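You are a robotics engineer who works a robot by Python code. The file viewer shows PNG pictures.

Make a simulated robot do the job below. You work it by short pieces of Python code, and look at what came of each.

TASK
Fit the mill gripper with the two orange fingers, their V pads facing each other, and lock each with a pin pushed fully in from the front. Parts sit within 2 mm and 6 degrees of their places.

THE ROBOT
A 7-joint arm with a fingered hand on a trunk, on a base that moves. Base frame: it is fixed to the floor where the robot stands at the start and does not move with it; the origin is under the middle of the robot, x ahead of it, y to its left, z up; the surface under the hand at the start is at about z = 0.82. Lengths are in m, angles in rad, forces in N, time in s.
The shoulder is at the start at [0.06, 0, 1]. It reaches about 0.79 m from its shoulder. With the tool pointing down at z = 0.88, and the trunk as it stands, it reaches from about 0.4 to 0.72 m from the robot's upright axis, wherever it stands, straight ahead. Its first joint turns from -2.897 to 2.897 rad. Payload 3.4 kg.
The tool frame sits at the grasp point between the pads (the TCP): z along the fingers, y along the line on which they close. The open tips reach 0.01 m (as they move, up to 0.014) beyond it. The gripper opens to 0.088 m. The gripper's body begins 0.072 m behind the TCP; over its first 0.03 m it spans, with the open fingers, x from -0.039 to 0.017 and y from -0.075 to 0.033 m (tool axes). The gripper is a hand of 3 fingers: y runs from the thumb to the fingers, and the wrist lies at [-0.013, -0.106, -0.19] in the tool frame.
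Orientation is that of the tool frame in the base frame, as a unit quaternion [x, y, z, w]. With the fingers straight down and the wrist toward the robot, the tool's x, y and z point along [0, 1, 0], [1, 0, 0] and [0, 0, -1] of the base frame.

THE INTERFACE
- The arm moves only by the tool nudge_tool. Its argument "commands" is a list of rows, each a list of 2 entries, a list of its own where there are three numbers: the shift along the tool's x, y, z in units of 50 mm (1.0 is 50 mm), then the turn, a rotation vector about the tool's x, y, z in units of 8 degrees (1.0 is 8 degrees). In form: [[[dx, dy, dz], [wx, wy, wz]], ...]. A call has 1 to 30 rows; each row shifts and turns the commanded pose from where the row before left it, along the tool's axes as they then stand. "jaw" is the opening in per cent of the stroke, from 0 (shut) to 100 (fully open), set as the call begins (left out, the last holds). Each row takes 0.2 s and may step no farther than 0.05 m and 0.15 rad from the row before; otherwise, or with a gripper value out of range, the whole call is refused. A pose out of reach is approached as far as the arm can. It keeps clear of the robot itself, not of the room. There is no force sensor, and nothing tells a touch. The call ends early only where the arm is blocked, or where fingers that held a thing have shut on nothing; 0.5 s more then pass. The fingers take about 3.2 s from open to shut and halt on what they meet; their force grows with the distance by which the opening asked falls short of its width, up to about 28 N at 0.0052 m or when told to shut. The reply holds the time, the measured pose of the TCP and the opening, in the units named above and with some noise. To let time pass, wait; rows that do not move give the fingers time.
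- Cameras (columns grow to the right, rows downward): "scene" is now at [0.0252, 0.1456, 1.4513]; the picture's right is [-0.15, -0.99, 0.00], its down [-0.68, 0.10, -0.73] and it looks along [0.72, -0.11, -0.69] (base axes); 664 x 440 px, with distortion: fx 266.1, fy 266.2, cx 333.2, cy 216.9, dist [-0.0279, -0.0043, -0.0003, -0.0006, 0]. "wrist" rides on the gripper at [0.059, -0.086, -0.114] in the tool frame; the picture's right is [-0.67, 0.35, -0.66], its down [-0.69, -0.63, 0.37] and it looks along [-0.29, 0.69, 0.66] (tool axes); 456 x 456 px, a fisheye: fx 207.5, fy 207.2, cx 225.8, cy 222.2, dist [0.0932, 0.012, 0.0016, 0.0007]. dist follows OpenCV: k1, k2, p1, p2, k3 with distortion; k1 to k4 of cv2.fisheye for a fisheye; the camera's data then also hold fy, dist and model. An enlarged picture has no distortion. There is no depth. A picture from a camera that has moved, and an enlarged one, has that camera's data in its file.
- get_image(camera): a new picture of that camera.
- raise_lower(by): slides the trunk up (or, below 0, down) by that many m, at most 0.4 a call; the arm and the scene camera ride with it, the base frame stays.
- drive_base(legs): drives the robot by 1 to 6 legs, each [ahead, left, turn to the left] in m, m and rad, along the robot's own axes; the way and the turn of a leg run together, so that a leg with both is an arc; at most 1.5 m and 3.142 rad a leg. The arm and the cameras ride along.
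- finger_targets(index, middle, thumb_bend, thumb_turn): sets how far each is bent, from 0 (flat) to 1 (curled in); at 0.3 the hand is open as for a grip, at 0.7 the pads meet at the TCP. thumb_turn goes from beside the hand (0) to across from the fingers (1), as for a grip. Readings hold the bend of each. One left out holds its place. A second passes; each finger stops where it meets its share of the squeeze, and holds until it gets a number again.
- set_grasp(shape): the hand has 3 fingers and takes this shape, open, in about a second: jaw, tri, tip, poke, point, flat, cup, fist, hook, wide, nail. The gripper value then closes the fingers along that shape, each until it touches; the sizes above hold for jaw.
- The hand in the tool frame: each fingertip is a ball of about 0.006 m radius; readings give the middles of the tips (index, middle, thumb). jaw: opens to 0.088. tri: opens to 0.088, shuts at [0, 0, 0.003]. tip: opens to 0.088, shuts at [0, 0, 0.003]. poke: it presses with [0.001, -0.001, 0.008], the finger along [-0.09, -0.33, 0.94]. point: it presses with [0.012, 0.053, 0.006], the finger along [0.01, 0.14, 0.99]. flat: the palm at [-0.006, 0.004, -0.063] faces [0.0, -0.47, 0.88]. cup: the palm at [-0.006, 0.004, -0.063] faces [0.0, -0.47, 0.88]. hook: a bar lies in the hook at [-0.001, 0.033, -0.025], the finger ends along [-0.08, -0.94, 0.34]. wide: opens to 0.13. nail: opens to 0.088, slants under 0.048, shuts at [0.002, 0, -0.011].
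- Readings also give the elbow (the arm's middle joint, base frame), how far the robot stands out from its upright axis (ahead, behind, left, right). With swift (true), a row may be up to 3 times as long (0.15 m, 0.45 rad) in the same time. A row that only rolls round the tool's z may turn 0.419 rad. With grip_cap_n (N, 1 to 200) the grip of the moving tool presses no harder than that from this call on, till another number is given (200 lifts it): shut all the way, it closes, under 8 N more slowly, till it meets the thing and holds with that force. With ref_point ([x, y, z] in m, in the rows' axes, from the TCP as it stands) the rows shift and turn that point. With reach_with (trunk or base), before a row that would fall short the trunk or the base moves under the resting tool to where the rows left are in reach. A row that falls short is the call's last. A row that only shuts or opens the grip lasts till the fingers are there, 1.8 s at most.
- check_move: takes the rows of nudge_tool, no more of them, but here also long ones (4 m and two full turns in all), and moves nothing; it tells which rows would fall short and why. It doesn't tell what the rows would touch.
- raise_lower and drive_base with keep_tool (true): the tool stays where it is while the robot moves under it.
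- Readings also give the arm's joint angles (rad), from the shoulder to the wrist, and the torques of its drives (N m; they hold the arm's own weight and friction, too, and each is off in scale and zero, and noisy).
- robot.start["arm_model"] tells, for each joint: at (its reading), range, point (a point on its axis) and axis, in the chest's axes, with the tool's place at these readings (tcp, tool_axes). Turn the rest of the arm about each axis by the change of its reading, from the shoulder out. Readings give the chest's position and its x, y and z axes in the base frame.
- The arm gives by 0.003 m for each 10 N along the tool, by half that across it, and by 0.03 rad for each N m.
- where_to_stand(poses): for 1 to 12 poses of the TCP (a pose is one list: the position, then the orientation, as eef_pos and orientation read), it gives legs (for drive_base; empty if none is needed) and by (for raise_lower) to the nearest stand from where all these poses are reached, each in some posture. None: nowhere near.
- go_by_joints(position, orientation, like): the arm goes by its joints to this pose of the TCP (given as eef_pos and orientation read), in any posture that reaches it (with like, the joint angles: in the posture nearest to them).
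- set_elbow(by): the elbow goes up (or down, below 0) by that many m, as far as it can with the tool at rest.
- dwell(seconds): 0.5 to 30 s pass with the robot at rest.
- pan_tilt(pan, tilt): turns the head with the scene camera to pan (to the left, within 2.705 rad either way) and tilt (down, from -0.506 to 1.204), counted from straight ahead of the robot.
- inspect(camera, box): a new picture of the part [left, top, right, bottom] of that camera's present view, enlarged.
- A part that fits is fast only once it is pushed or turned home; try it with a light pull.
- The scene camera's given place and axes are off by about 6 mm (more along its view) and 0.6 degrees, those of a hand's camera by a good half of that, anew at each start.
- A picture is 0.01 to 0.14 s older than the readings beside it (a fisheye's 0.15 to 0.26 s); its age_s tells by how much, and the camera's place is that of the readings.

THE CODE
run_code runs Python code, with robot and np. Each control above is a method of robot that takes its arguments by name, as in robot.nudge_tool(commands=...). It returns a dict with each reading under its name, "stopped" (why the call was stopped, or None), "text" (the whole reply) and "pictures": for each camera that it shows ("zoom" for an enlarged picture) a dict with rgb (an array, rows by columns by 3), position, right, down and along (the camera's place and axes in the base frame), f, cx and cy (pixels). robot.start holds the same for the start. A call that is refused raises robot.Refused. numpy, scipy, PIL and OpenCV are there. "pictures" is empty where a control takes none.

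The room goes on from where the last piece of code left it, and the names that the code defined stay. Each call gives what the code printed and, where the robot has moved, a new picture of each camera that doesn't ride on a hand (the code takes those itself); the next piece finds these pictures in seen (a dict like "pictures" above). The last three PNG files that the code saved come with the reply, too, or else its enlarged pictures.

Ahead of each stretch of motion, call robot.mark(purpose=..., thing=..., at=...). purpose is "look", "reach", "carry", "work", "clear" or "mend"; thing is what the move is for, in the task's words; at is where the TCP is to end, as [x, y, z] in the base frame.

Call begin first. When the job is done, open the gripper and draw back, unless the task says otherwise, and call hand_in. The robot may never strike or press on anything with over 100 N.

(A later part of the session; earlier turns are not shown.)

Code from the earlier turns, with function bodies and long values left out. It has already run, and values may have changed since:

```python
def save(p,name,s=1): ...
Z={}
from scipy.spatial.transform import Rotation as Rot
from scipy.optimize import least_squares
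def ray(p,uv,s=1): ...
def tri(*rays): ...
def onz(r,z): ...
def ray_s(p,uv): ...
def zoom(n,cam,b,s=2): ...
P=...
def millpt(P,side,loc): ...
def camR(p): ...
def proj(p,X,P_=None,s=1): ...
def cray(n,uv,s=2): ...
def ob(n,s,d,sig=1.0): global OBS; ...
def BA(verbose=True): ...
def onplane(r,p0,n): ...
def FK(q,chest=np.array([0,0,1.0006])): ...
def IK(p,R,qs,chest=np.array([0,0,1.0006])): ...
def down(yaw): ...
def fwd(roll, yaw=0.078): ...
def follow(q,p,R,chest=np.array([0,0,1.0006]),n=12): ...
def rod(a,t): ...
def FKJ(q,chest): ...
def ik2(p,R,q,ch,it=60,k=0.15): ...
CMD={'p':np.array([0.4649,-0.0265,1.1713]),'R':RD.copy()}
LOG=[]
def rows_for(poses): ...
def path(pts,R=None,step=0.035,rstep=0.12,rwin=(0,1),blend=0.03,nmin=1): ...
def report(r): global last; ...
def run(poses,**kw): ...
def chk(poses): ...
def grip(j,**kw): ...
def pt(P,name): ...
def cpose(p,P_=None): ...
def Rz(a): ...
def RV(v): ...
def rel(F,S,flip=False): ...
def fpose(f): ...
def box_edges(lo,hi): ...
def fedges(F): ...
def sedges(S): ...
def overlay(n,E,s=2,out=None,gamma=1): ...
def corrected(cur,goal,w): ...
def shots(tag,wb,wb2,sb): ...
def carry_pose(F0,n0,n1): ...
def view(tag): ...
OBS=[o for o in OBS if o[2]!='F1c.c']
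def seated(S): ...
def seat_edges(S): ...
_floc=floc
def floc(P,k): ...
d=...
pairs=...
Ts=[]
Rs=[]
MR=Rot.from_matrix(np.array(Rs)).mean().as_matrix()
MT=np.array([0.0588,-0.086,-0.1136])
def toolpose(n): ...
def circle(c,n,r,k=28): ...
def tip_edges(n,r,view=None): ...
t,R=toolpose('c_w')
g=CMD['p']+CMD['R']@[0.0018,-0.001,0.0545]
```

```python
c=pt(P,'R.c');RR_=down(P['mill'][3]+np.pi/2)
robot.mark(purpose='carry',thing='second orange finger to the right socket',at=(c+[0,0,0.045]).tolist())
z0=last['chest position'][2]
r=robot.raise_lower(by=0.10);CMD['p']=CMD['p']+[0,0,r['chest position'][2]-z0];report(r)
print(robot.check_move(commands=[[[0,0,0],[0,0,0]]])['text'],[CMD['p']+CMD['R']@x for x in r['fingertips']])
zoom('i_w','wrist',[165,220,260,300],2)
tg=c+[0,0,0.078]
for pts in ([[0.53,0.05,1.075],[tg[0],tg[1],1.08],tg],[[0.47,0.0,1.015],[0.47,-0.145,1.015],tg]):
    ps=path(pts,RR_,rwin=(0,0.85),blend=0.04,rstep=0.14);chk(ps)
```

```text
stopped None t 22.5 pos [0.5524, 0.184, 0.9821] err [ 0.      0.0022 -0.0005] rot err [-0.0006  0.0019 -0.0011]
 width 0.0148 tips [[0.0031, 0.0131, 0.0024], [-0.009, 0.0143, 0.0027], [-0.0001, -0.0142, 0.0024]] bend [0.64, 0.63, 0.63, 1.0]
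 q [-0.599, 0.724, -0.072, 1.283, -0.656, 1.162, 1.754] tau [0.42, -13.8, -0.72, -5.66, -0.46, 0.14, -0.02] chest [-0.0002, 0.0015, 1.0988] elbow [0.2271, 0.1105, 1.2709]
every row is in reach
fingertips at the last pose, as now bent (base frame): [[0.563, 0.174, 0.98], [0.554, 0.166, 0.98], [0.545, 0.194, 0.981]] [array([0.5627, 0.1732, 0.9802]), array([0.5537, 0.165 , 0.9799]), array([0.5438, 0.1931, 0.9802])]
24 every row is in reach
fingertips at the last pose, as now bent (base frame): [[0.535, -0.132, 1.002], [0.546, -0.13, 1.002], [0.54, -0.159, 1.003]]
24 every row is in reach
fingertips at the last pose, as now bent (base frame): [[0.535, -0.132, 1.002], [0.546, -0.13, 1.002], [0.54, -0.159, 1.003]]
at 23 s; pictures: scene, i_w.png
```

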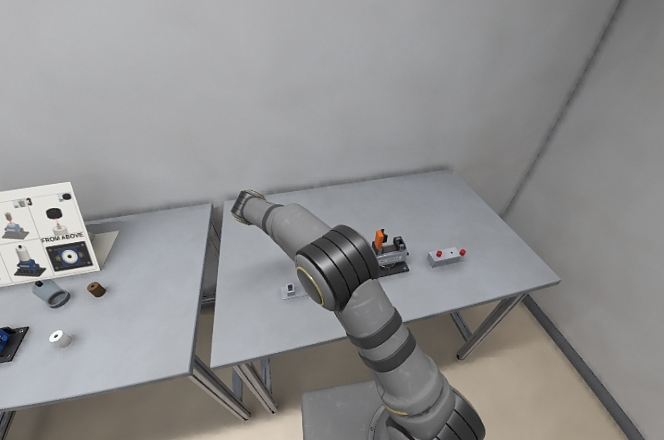

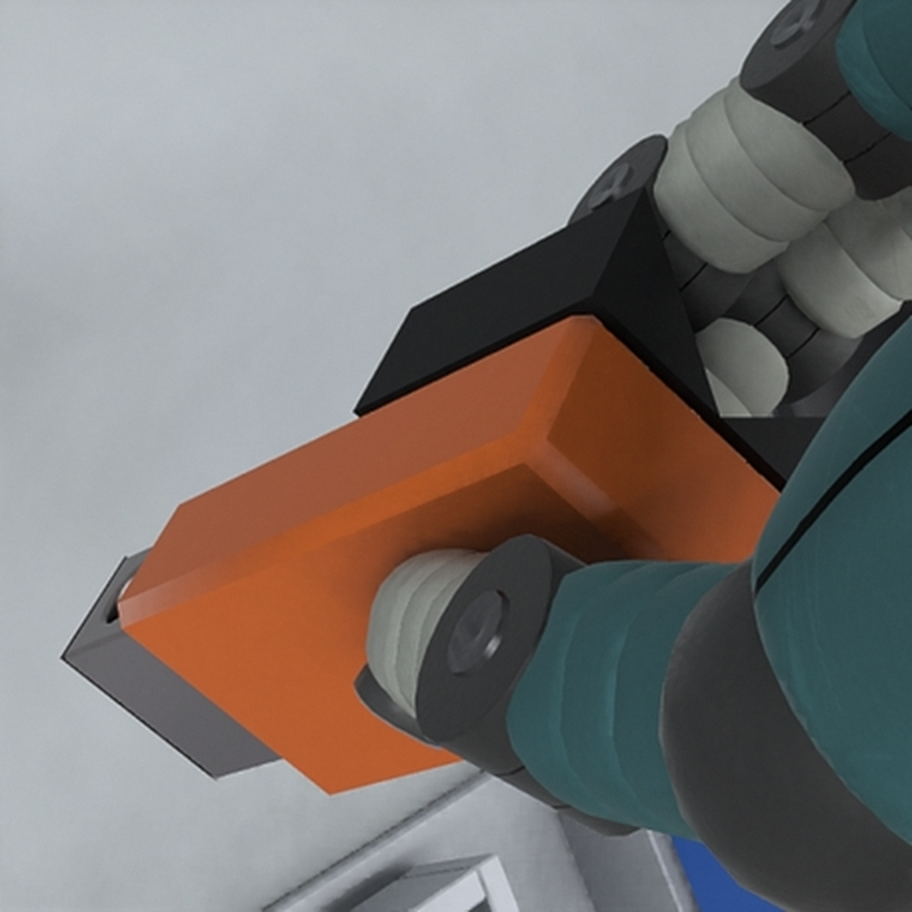

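```python
CMD['p']=CMD['p']+[0.0005,0.0009,0]
def fitF(F,init,obs):
    def res(x):
        Q=dict(P);Q[F]=x
        return np.concatenate([(proj(Z[n],pt(Q,F+'.'+k),Q,2)-uv)/2 for n,d in obs.items() for k,uv in d.items()])
    o=least_squares(res,init,x_scale=0.001);print('res',o.fun.round(1));return o.x
IH={'tb':(646,187),'rb':(588,299),'tbd':(412,308),'rbd':(353,411),'gbl':(62,656),'gfl':(216,779),'gbr':(124,557),'k1':(527,463),'k3':(123,628),'k4':(330,796)}
x=fitF('F2i',np.r_[P['f2'][:3]+[0,0,0.1],0,0,P['f2'][3]],{'i_w':IH})
t,R=toolpose('i_w');tf,Rf=fpose(x);Rin=R.T@Rf;gin=(tf+Rf@floc(P,'g')-t)@R;print(x,(tf-t)@R,gin)
Rg=Rz(P['mill'][3]+np.pi)@Rin.T;tg=c+[0,0,0.014]-Rg@gin;print(tg,np.degrees(Rot.from_matrix(Rg@RR_.T).as_rotvec()))
ps=path([[0.53,0.03,1.078],[tg[0],tg[1],1.078],tg],Rg,rwin=(0,0.88),blend=0.03,rstep=0.145)
ok=chk(ps)
if ok and np.linalg.norm(Rot.from_matrix(Rg@RR_.T).as_rotvec())<0.2:
    run(ps)
    W=robot.get_image(camera='wrist')['pictures']['wrist']
    shots('j',[130,200,280,350],[150,250,225,325],[372,215,420,262])
```

```text
res [-0.7 -0.1  2.1 -0.9  0.1  0.4  0.4  0.5 -0.3  0.8  0.  -0.1  0.5  0.2 -1.3  0.6 -0.3  0.1 -0.5 -1.3]
[0.5542 0.1757 0.9983 0.0041 0.0212 0.6449] [-0.0028  0.0051 -0.0151] [-0.0036 -0.001   0.0605]
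[ 0.5354 -0.1456  1.0009] [ 0.7533  0.6908 -0.3592]
22 every row is in reach
fingertips at the last pose, as now bent (base frame): [[0.532, -0.133, 0.998], [0.544, -0.131, 0.998], [0.537, -0.16, 0.999]]
stopped None t 27.9 pos [0.5353, -0.1465, 1.0005] err [-0.0001 -0.0009 -0.0004] rot err [0.0004 0.0005 0.0021]
 width 0.0145 tips [[0.0031, 0.0124, 0.0031], [-0.009, 0.0143, 0.0027], [-0.0012, -0.0143, 0.0021]] bend [0.64, 0.63, 0.63, 1.0]
 q [0.576, 1.114, 0.344, 0.579, 0.284, 1.782, -1.997] tau [0.0, -15.51, 1.31, -5.13, 0.45, 0.27, 0.02] chest [-0.0004, -0.0008, 1.1003] elbow [0.2765, -0.1257, 1.1867]
cam [ 0.0568 -0.0873 -0.1131]
at 28 s; pictures: scene, j_w.png, j_w2.png, j_s.png
```

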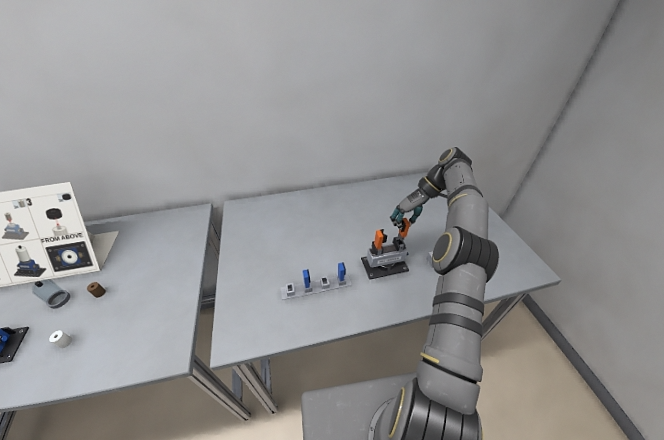

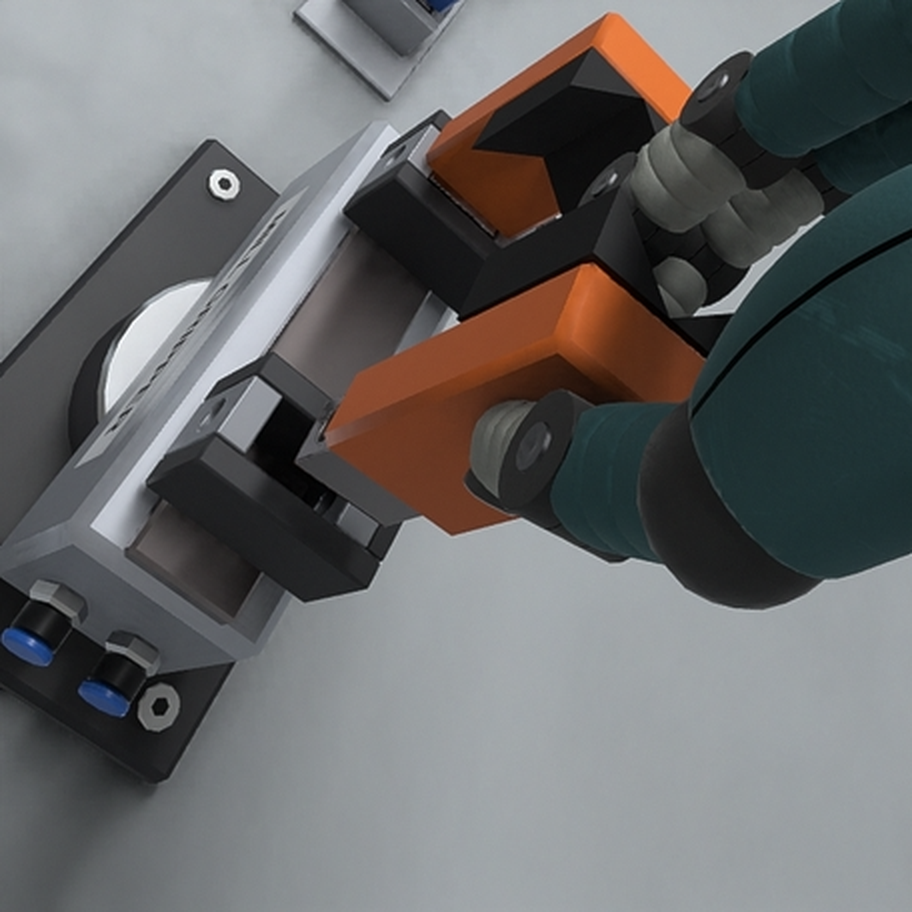

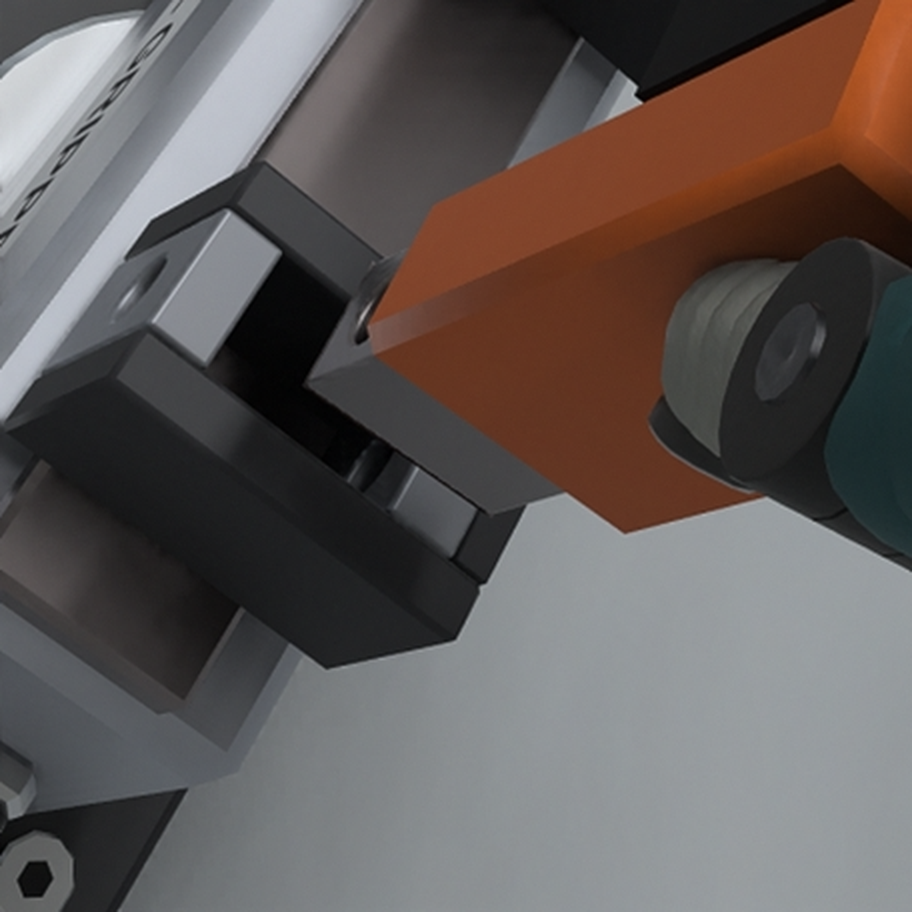

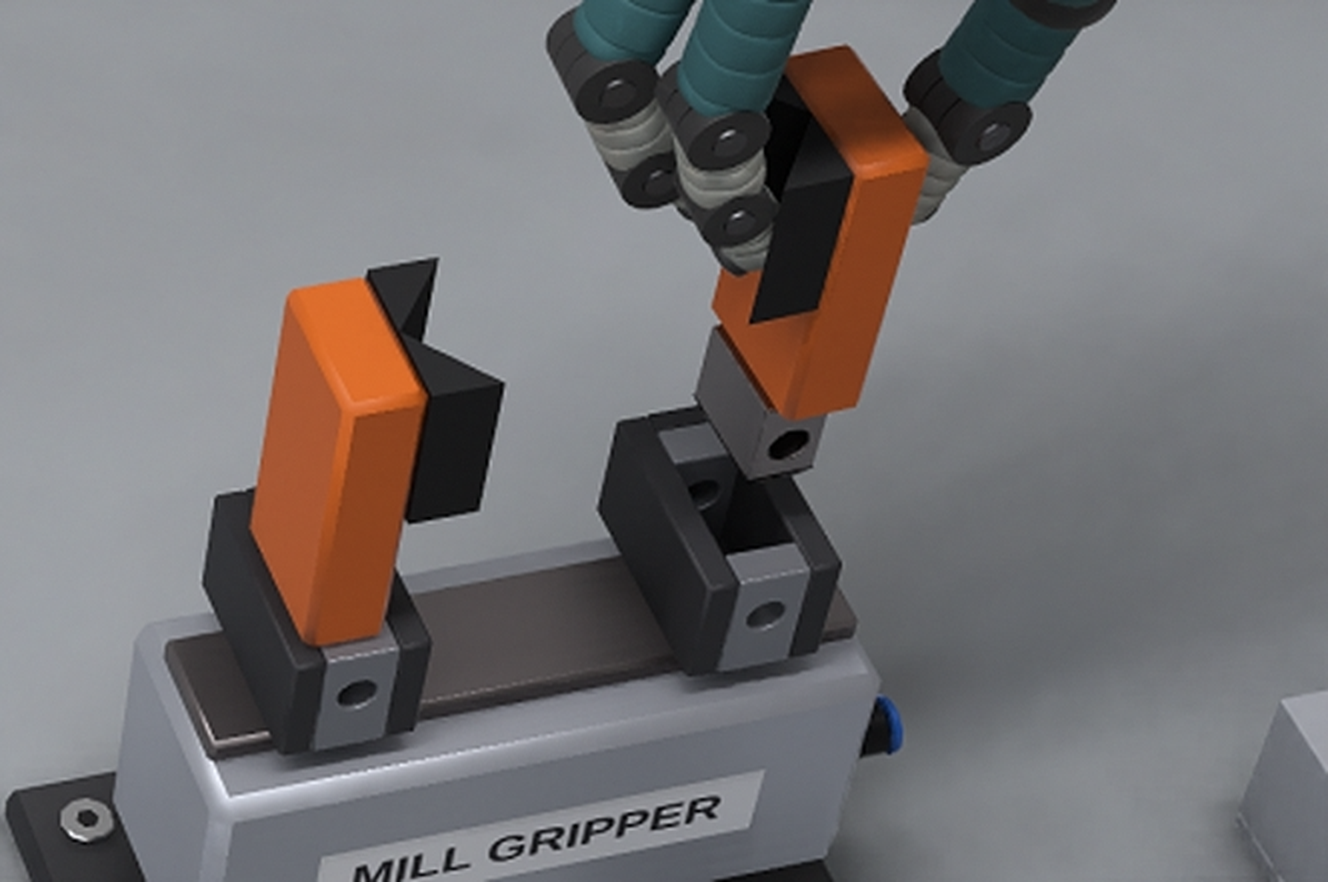

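```python
view('j')
P['F2j']=seated('R')+[0,0,0.031,0,0,0]
ob('j_w2',2,{'R.fl':(228,208),'R.fr':(150,325),'R.ifl':(282,252),'R.ifr':(205,369),'R.ibr':(386,511),'R.br':(450,560),'R.h':(140,288),'F2j.gbl':(302,384),'F2j.gfl':(492,517),'F2j.gbr':(379,261),'F2j.k3':(376,354),'F2j.k4':(625,534),'F2j.k1':(842,164),'F2j.rbd':(635,95)})
ob('j_w',2,{'sFL':(225,184),'F2j.rb':(593,251),'F1g.tf':(571,86),'F1g.rf':(592,47),'F1g.tfd':(472,148),'F1g.tb':(641,98)})
OBS=[o for o in OBS if not(o[0]=='j_w' and o[2]=='F1g.tb')]
ob('j_s',2,{'F2j.gbr':(748,477),'F2j.gbl':(813,466),'F2j.gfr':(695,395),'F2j.gh':(789,444),'F2j.tbd':(749,324),'F2j.rbd':(817,311),'F2j.rb':(852,175),'F2j.o2b':(862,180),'F2j.o4b':(797,419),'F2j.o3b':(856,407),
 'R.h':(766,615),'L.h':(357,692),'R.ifl':(725,556),'R.ifr':(795,543),'R.fl':(740,584),'R.fr':(810,570),'R.bl':(660,433),'R.ibl':(675,464),'F1g.tb':(438,257),'F1g.tf':(504,382),'F1g.tfd':(479,510),'F1g.rb':(367,270),'sBL':(87,819)})
BA(False);d,w=rel('F2j','R',True);rel('F1g','L')
for k in ('scene','wrist','vj','mill','p1','p2'): print(k,P[k])
```

```text
rms 2.271520224845869 [('j_s', 'F2j.gh', array([-27.5, -42.6])), ('j_w2', 'R.ibr', array([3.1, 1.4])), ('c_w2', 'L.ibl', array([ 1.7, -2.6])), ('j_w2', 'R.br', array([-2.1, -2.2]))]
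tang-slot mm [ 2.5355 -2.1067 14.5251] rot deg [ 0.4307 -0.5612  2.6718]
tang-slot mm [ -0.8718   0.1248 -16.7205] rot deg [-0.0822  0.1583  0.063 ]
scene [ 0.0016  0.0001 -0.0052  0.0036 -0.0016  0.0013]
wrist [-0.0011 -0.0034  0.0044  0.0063  0.0001  0.0026]
vj [-0.      0.     -0.     -0.0003  0.0003 -0.0002]
mill [ 0.5355 -0.1086  0.9276  0.0813]
p1 [ 0.5196 -0.2849  0.872 ]
p2 [ 0.5134 -0.3667  0.8716]
at 28 s; pictures: none, as the robot has not moved
```

```python
OBS=[o for o in OBS if o[2]!='F2j.gh'];ob('j_s',2,{'F2j.ghb':(789,444)})
BA(False);d,w=rel('F2j','R',True)
assert np.linalg.norm(d[:2])<0.005
p,R=corrected(pt(P,'F2j.g'),pt(P,'R.c')+[0,0,0.0045],w)
run(path([p],R,nmin=3))
shots('k',[130,200,280,350],[150,250,225,325],[372,215,420,262])
```

```text
rms 0.7133877692194002 [('j_w2', 'R.ibr', array([2.9, 1.4])), ('j_w2', 'R.br', array([-2.3, -2.2])), ('c_w2', 'L.ibl', array([ 1.7, -2.6])), ('c_w', 'F1c.rb', array([-2.6,  1.3]))]
tang-slot mm [ 2.5844 -2.0745 14.5442] rot deg [ 0.431  -0.6083  2.7512]
stopped None t 28.9 pos [0.5339, -0.1417, 0.9916] err [0.0006 0.0013 0.0007] rot err [ 0.0052 -0.      0.0001]
 width 0.0145 tips [[0.0031, 0.0124, 0.0031], [-0.009, 0.0143, 0.0027], [-0.0012, -0.0143, 0.0021]] bend [0.64, 0.63, 0.63, 1.0]
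 q [0.595, 1.061, 0.34, 0.709, 0.293, 1.691, -1.979] tau [0.52, -15.66, 1.7, -4.98, 0.47, 0.23, 0.08] chest [-0.0005, -0.0007, 1.1003] elbow [0.2684, -0.1289, 1.1988]
cam [ 0.058  -0.0865 -0.1131]
at 29 s; pictures: scene, k_w.png, k_w2.png, k_s.png
```

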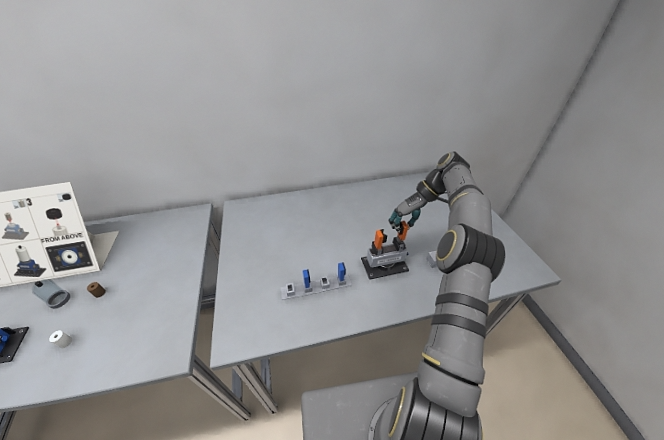

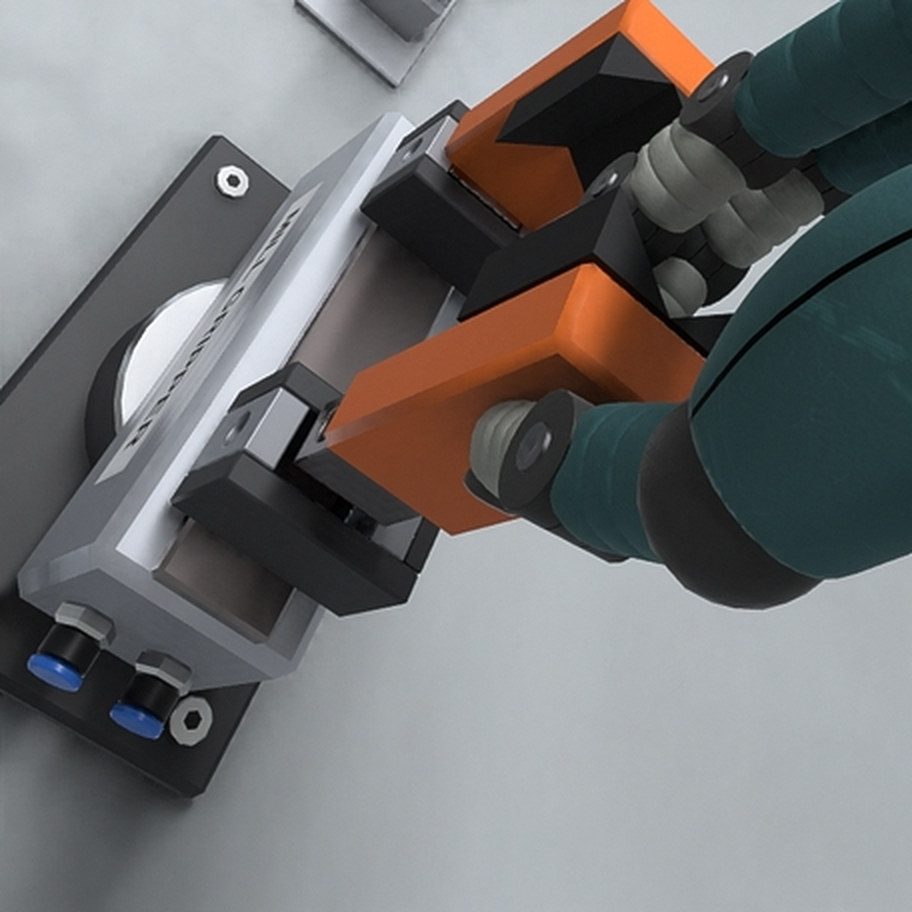

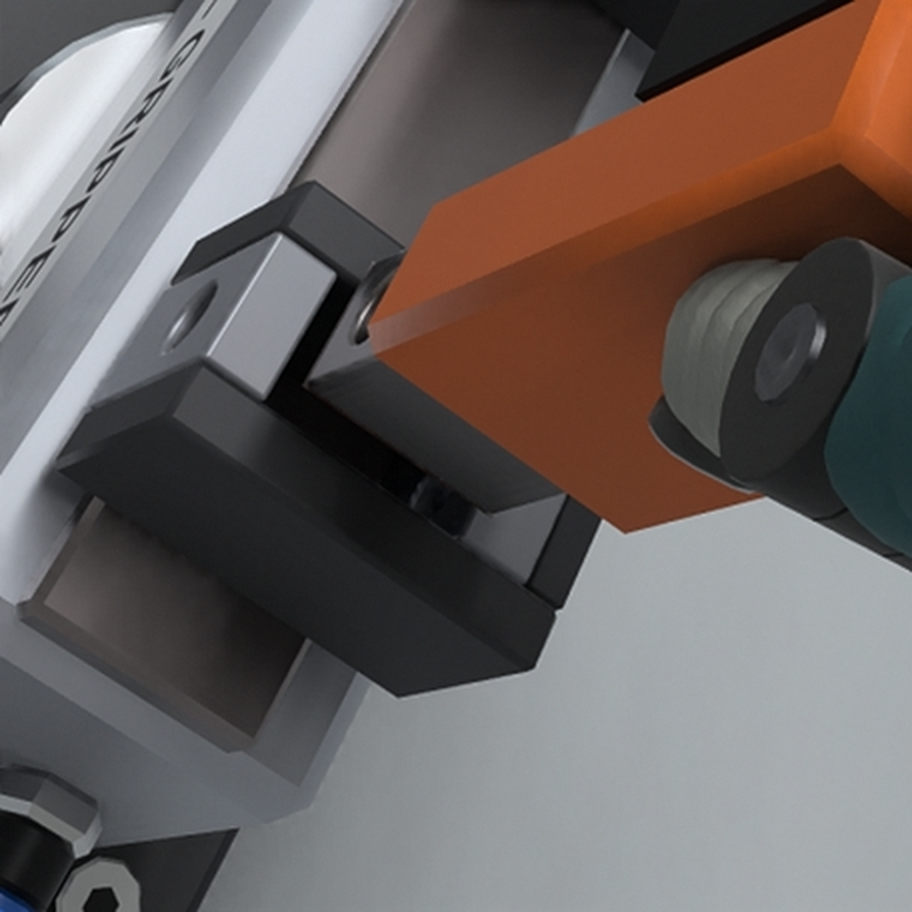

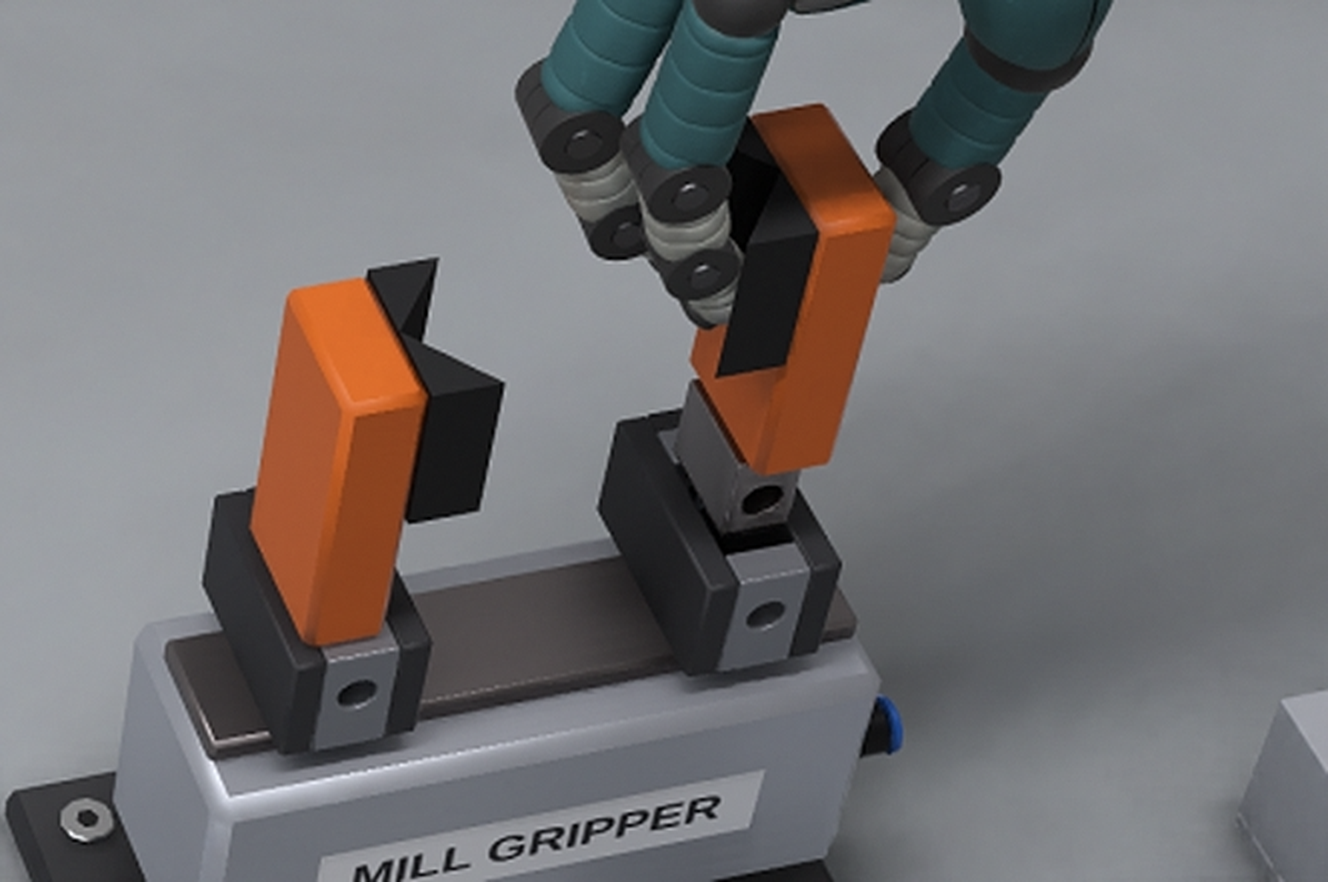

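```python
view('k');P['F2k']=seated('R')+[0,0,0.022,0,0,0]
ob('k_w2',2,{'R.fl':(278,230),'R.fr':(202,359),'R.ifl':(337,273),'R.ifr':(264,402),'R.ibr':(460,540),'R.br':(524,585),'R.h':(190,317),'F2k.gbl':(302,384),'F2k.gfl':(492,517),'F2k.gbr':(377,262),'F2k.k3':(376,354),'F2k.k4':(625,534),'F2k.k1':(842,164),'F2k.rbd':(635,95)})
ob('k_w',2,{'sFL':(233,180),'F2k.rb':(593,251),'F1g.tf':(599,74),'F1g.rf':(619,32),'F1g.tfd':(496,140)})
ob('k_s',2,{'F2k.gbr':(721,532),'F2k.gbl':(787,520),'F2k.gfr':(674,449),'F2k.ghb':(762,498),'F2k.tbd':(715,377),'F2k.rbd':(785,365),'F2k.rb':(819,231),'F2k.o2b':(830,236),'F2k.o4b':(767,474),'F2k.o3b':(828,463),'R.h':(766,615),'L.h':(357,692)})
BA(False);d,w=rel('F2k','R',True)
```

```text
rms 0.7140584908754124 [('j_w2', 'R.ibr', array([2.9, 1.5])), ('c_w2', 'L.ibl', array([ 1.8, -2.6])), ('c_w', 'F1c.rb', array([-2.7,  1.2])), ('j_w2', 'R.br', array([-2. , -1.9]))]
tang-slot mm [0.2801 1.0453 4.2361] rot deg [ 0.0549  0.0297 -0.1174]
at 29 s; pictures: none, as the robot has not moved
```

```python
robot.mark(purpose='work',thing='press second orange finger into the right socket',at=(CMD['p']-[0,0,0.023]).tolist())
p=CMD['p']+[-0.0002,-0.0008,0];R=CMD['R']
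run([(p+[0,0,-z],R) for z in (0.001,0.003,0.006,0.009)])
shots('l',[130,200,280,350],[150,250,225,325],[372,215,420,262])
```

```text
stopped None t 30.1 pos [0.5329, -0.1441, 0.9832] err [-0.0002 -0.0003  0.0013] rot err [ 0.0052 -0.      0.0001]
 width 0.0145 tips [[0.0031, 0.0124, 0.0031], [-0.009, 0.0143, 0.0027], [-0.0012, -0.0143, 0.0021]] bend [0.64, 0.63, 0.63, 1.0]
 q [0.6, 1.066, 0.339, 0.726, 0.29, 1.674, -1.993] tau [0.36, -14.7, 1.6, -4.99, 0.37, 0.18, 0.01] chest [-0.0005, -0.0008, 1.1003] elbow [0.2652, -0.1282, 1.2]
cam [ 0.0578 -0.0886 -0.1146]
at 30 s; pictures: scene, l_w.png, l_w2.png, l_s.png
```

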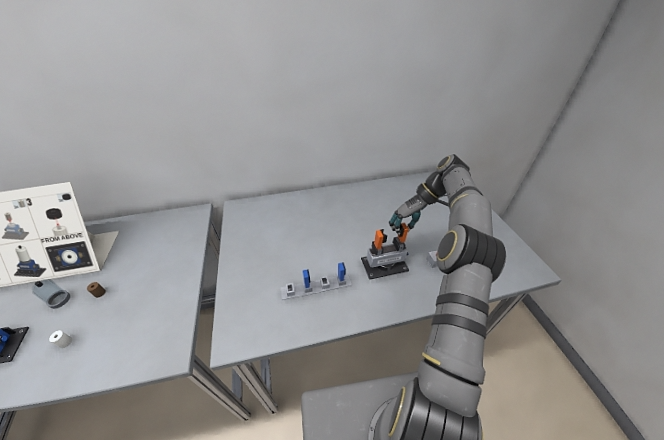

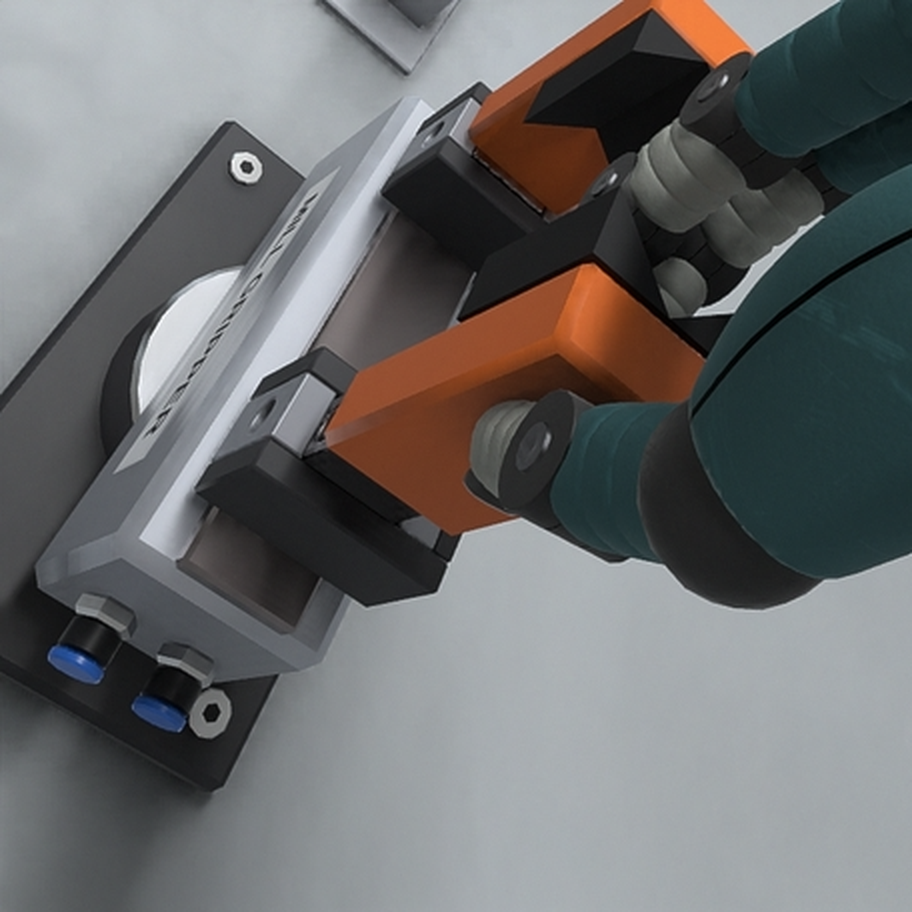

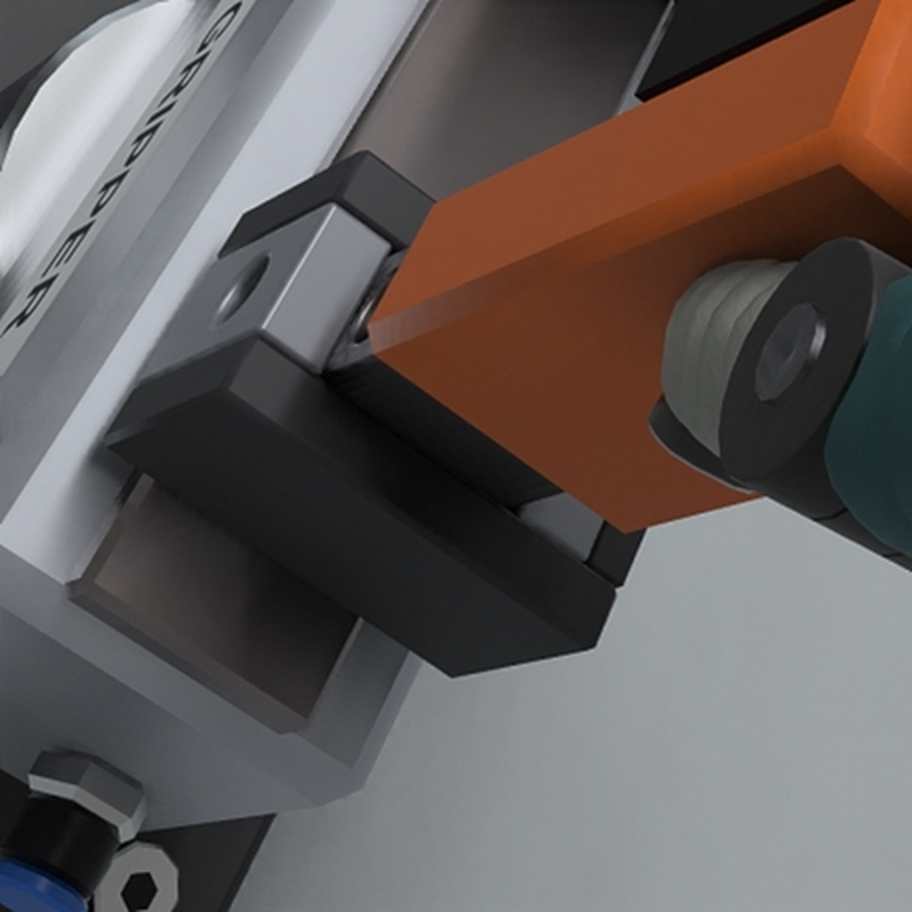

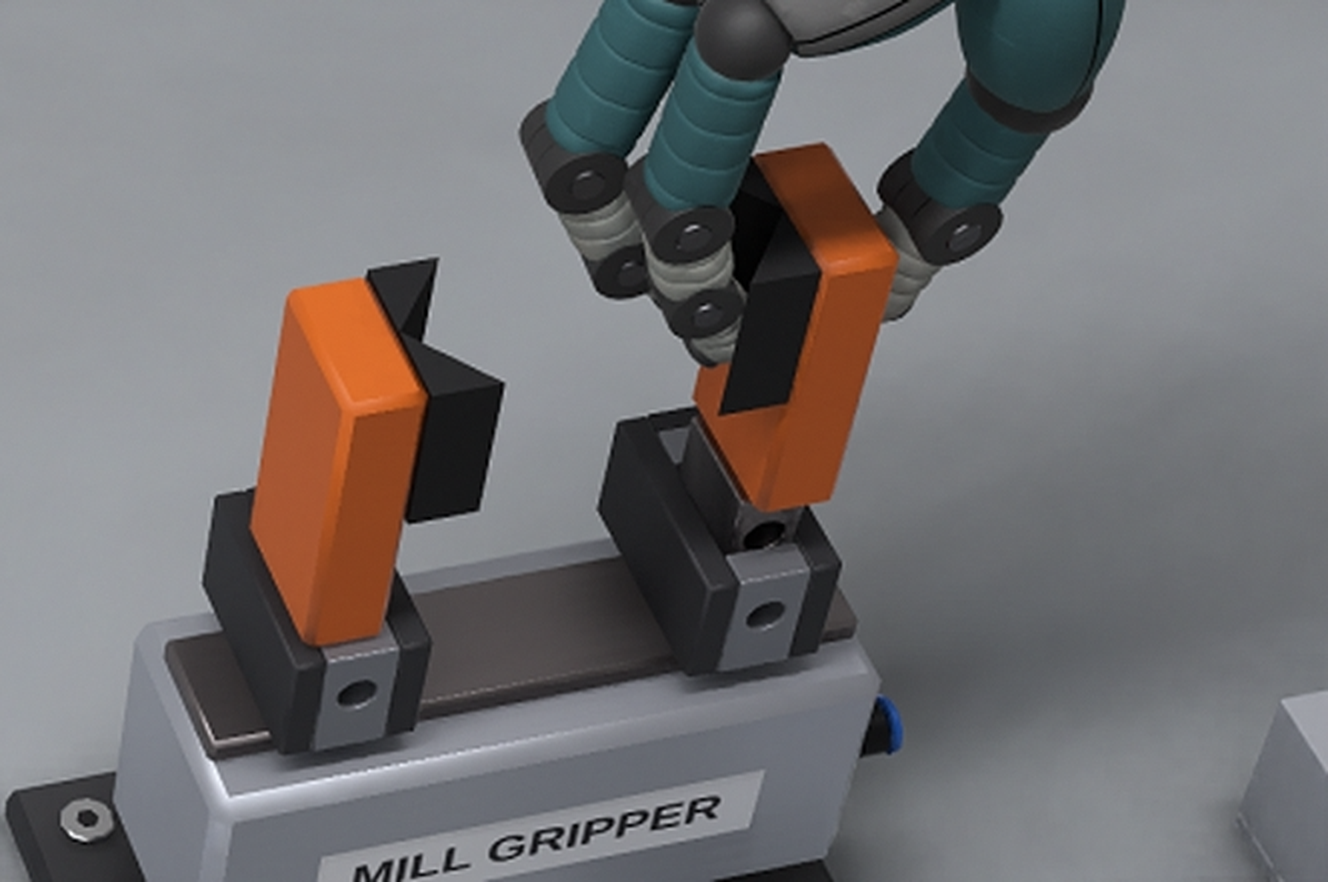

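```python
p=CMD['p'];R=CMD['R']
run([(p+[0,0,-z],R) for z in (0.003,0.007,0.011,0.014,0.0152)])
shots('m',[130,200,280,350],[150,250,225,325],[372,215,420,262])
overlay('m_s',seat_edges('R'))
```

```text
stopped None t 31.4 pos [0.5327, -0.1436, 0.9705] err [-0.0004  0.0002  0.0038] rot err [ 0.0052 -0.002   0.0001]
 width 0.0152 tips [[0.0031, 0.0124, 0.0031], [-0.009, 0.0143, 0.0027], [-0.0012, -0.0143, 0.0021]] bend [0.64, 0.63, 0.62, 1.0]
 q [0.604, 1.075, 0.339, 0.752, 0.288, 1.641, -2.011] tau [0.26, -12.16, 0.73, -3.02, -0.24, 0.02, 0.01] chest [-0.0009, -0.0007, 1.1005] elbow [0.2685, -0.1292, 1.1949]
cam [ 0.0583 -0.0872 -0.1163]
at 31 s; pictures: scene, m_w2.png, m_s.png, m_s_o.png
```

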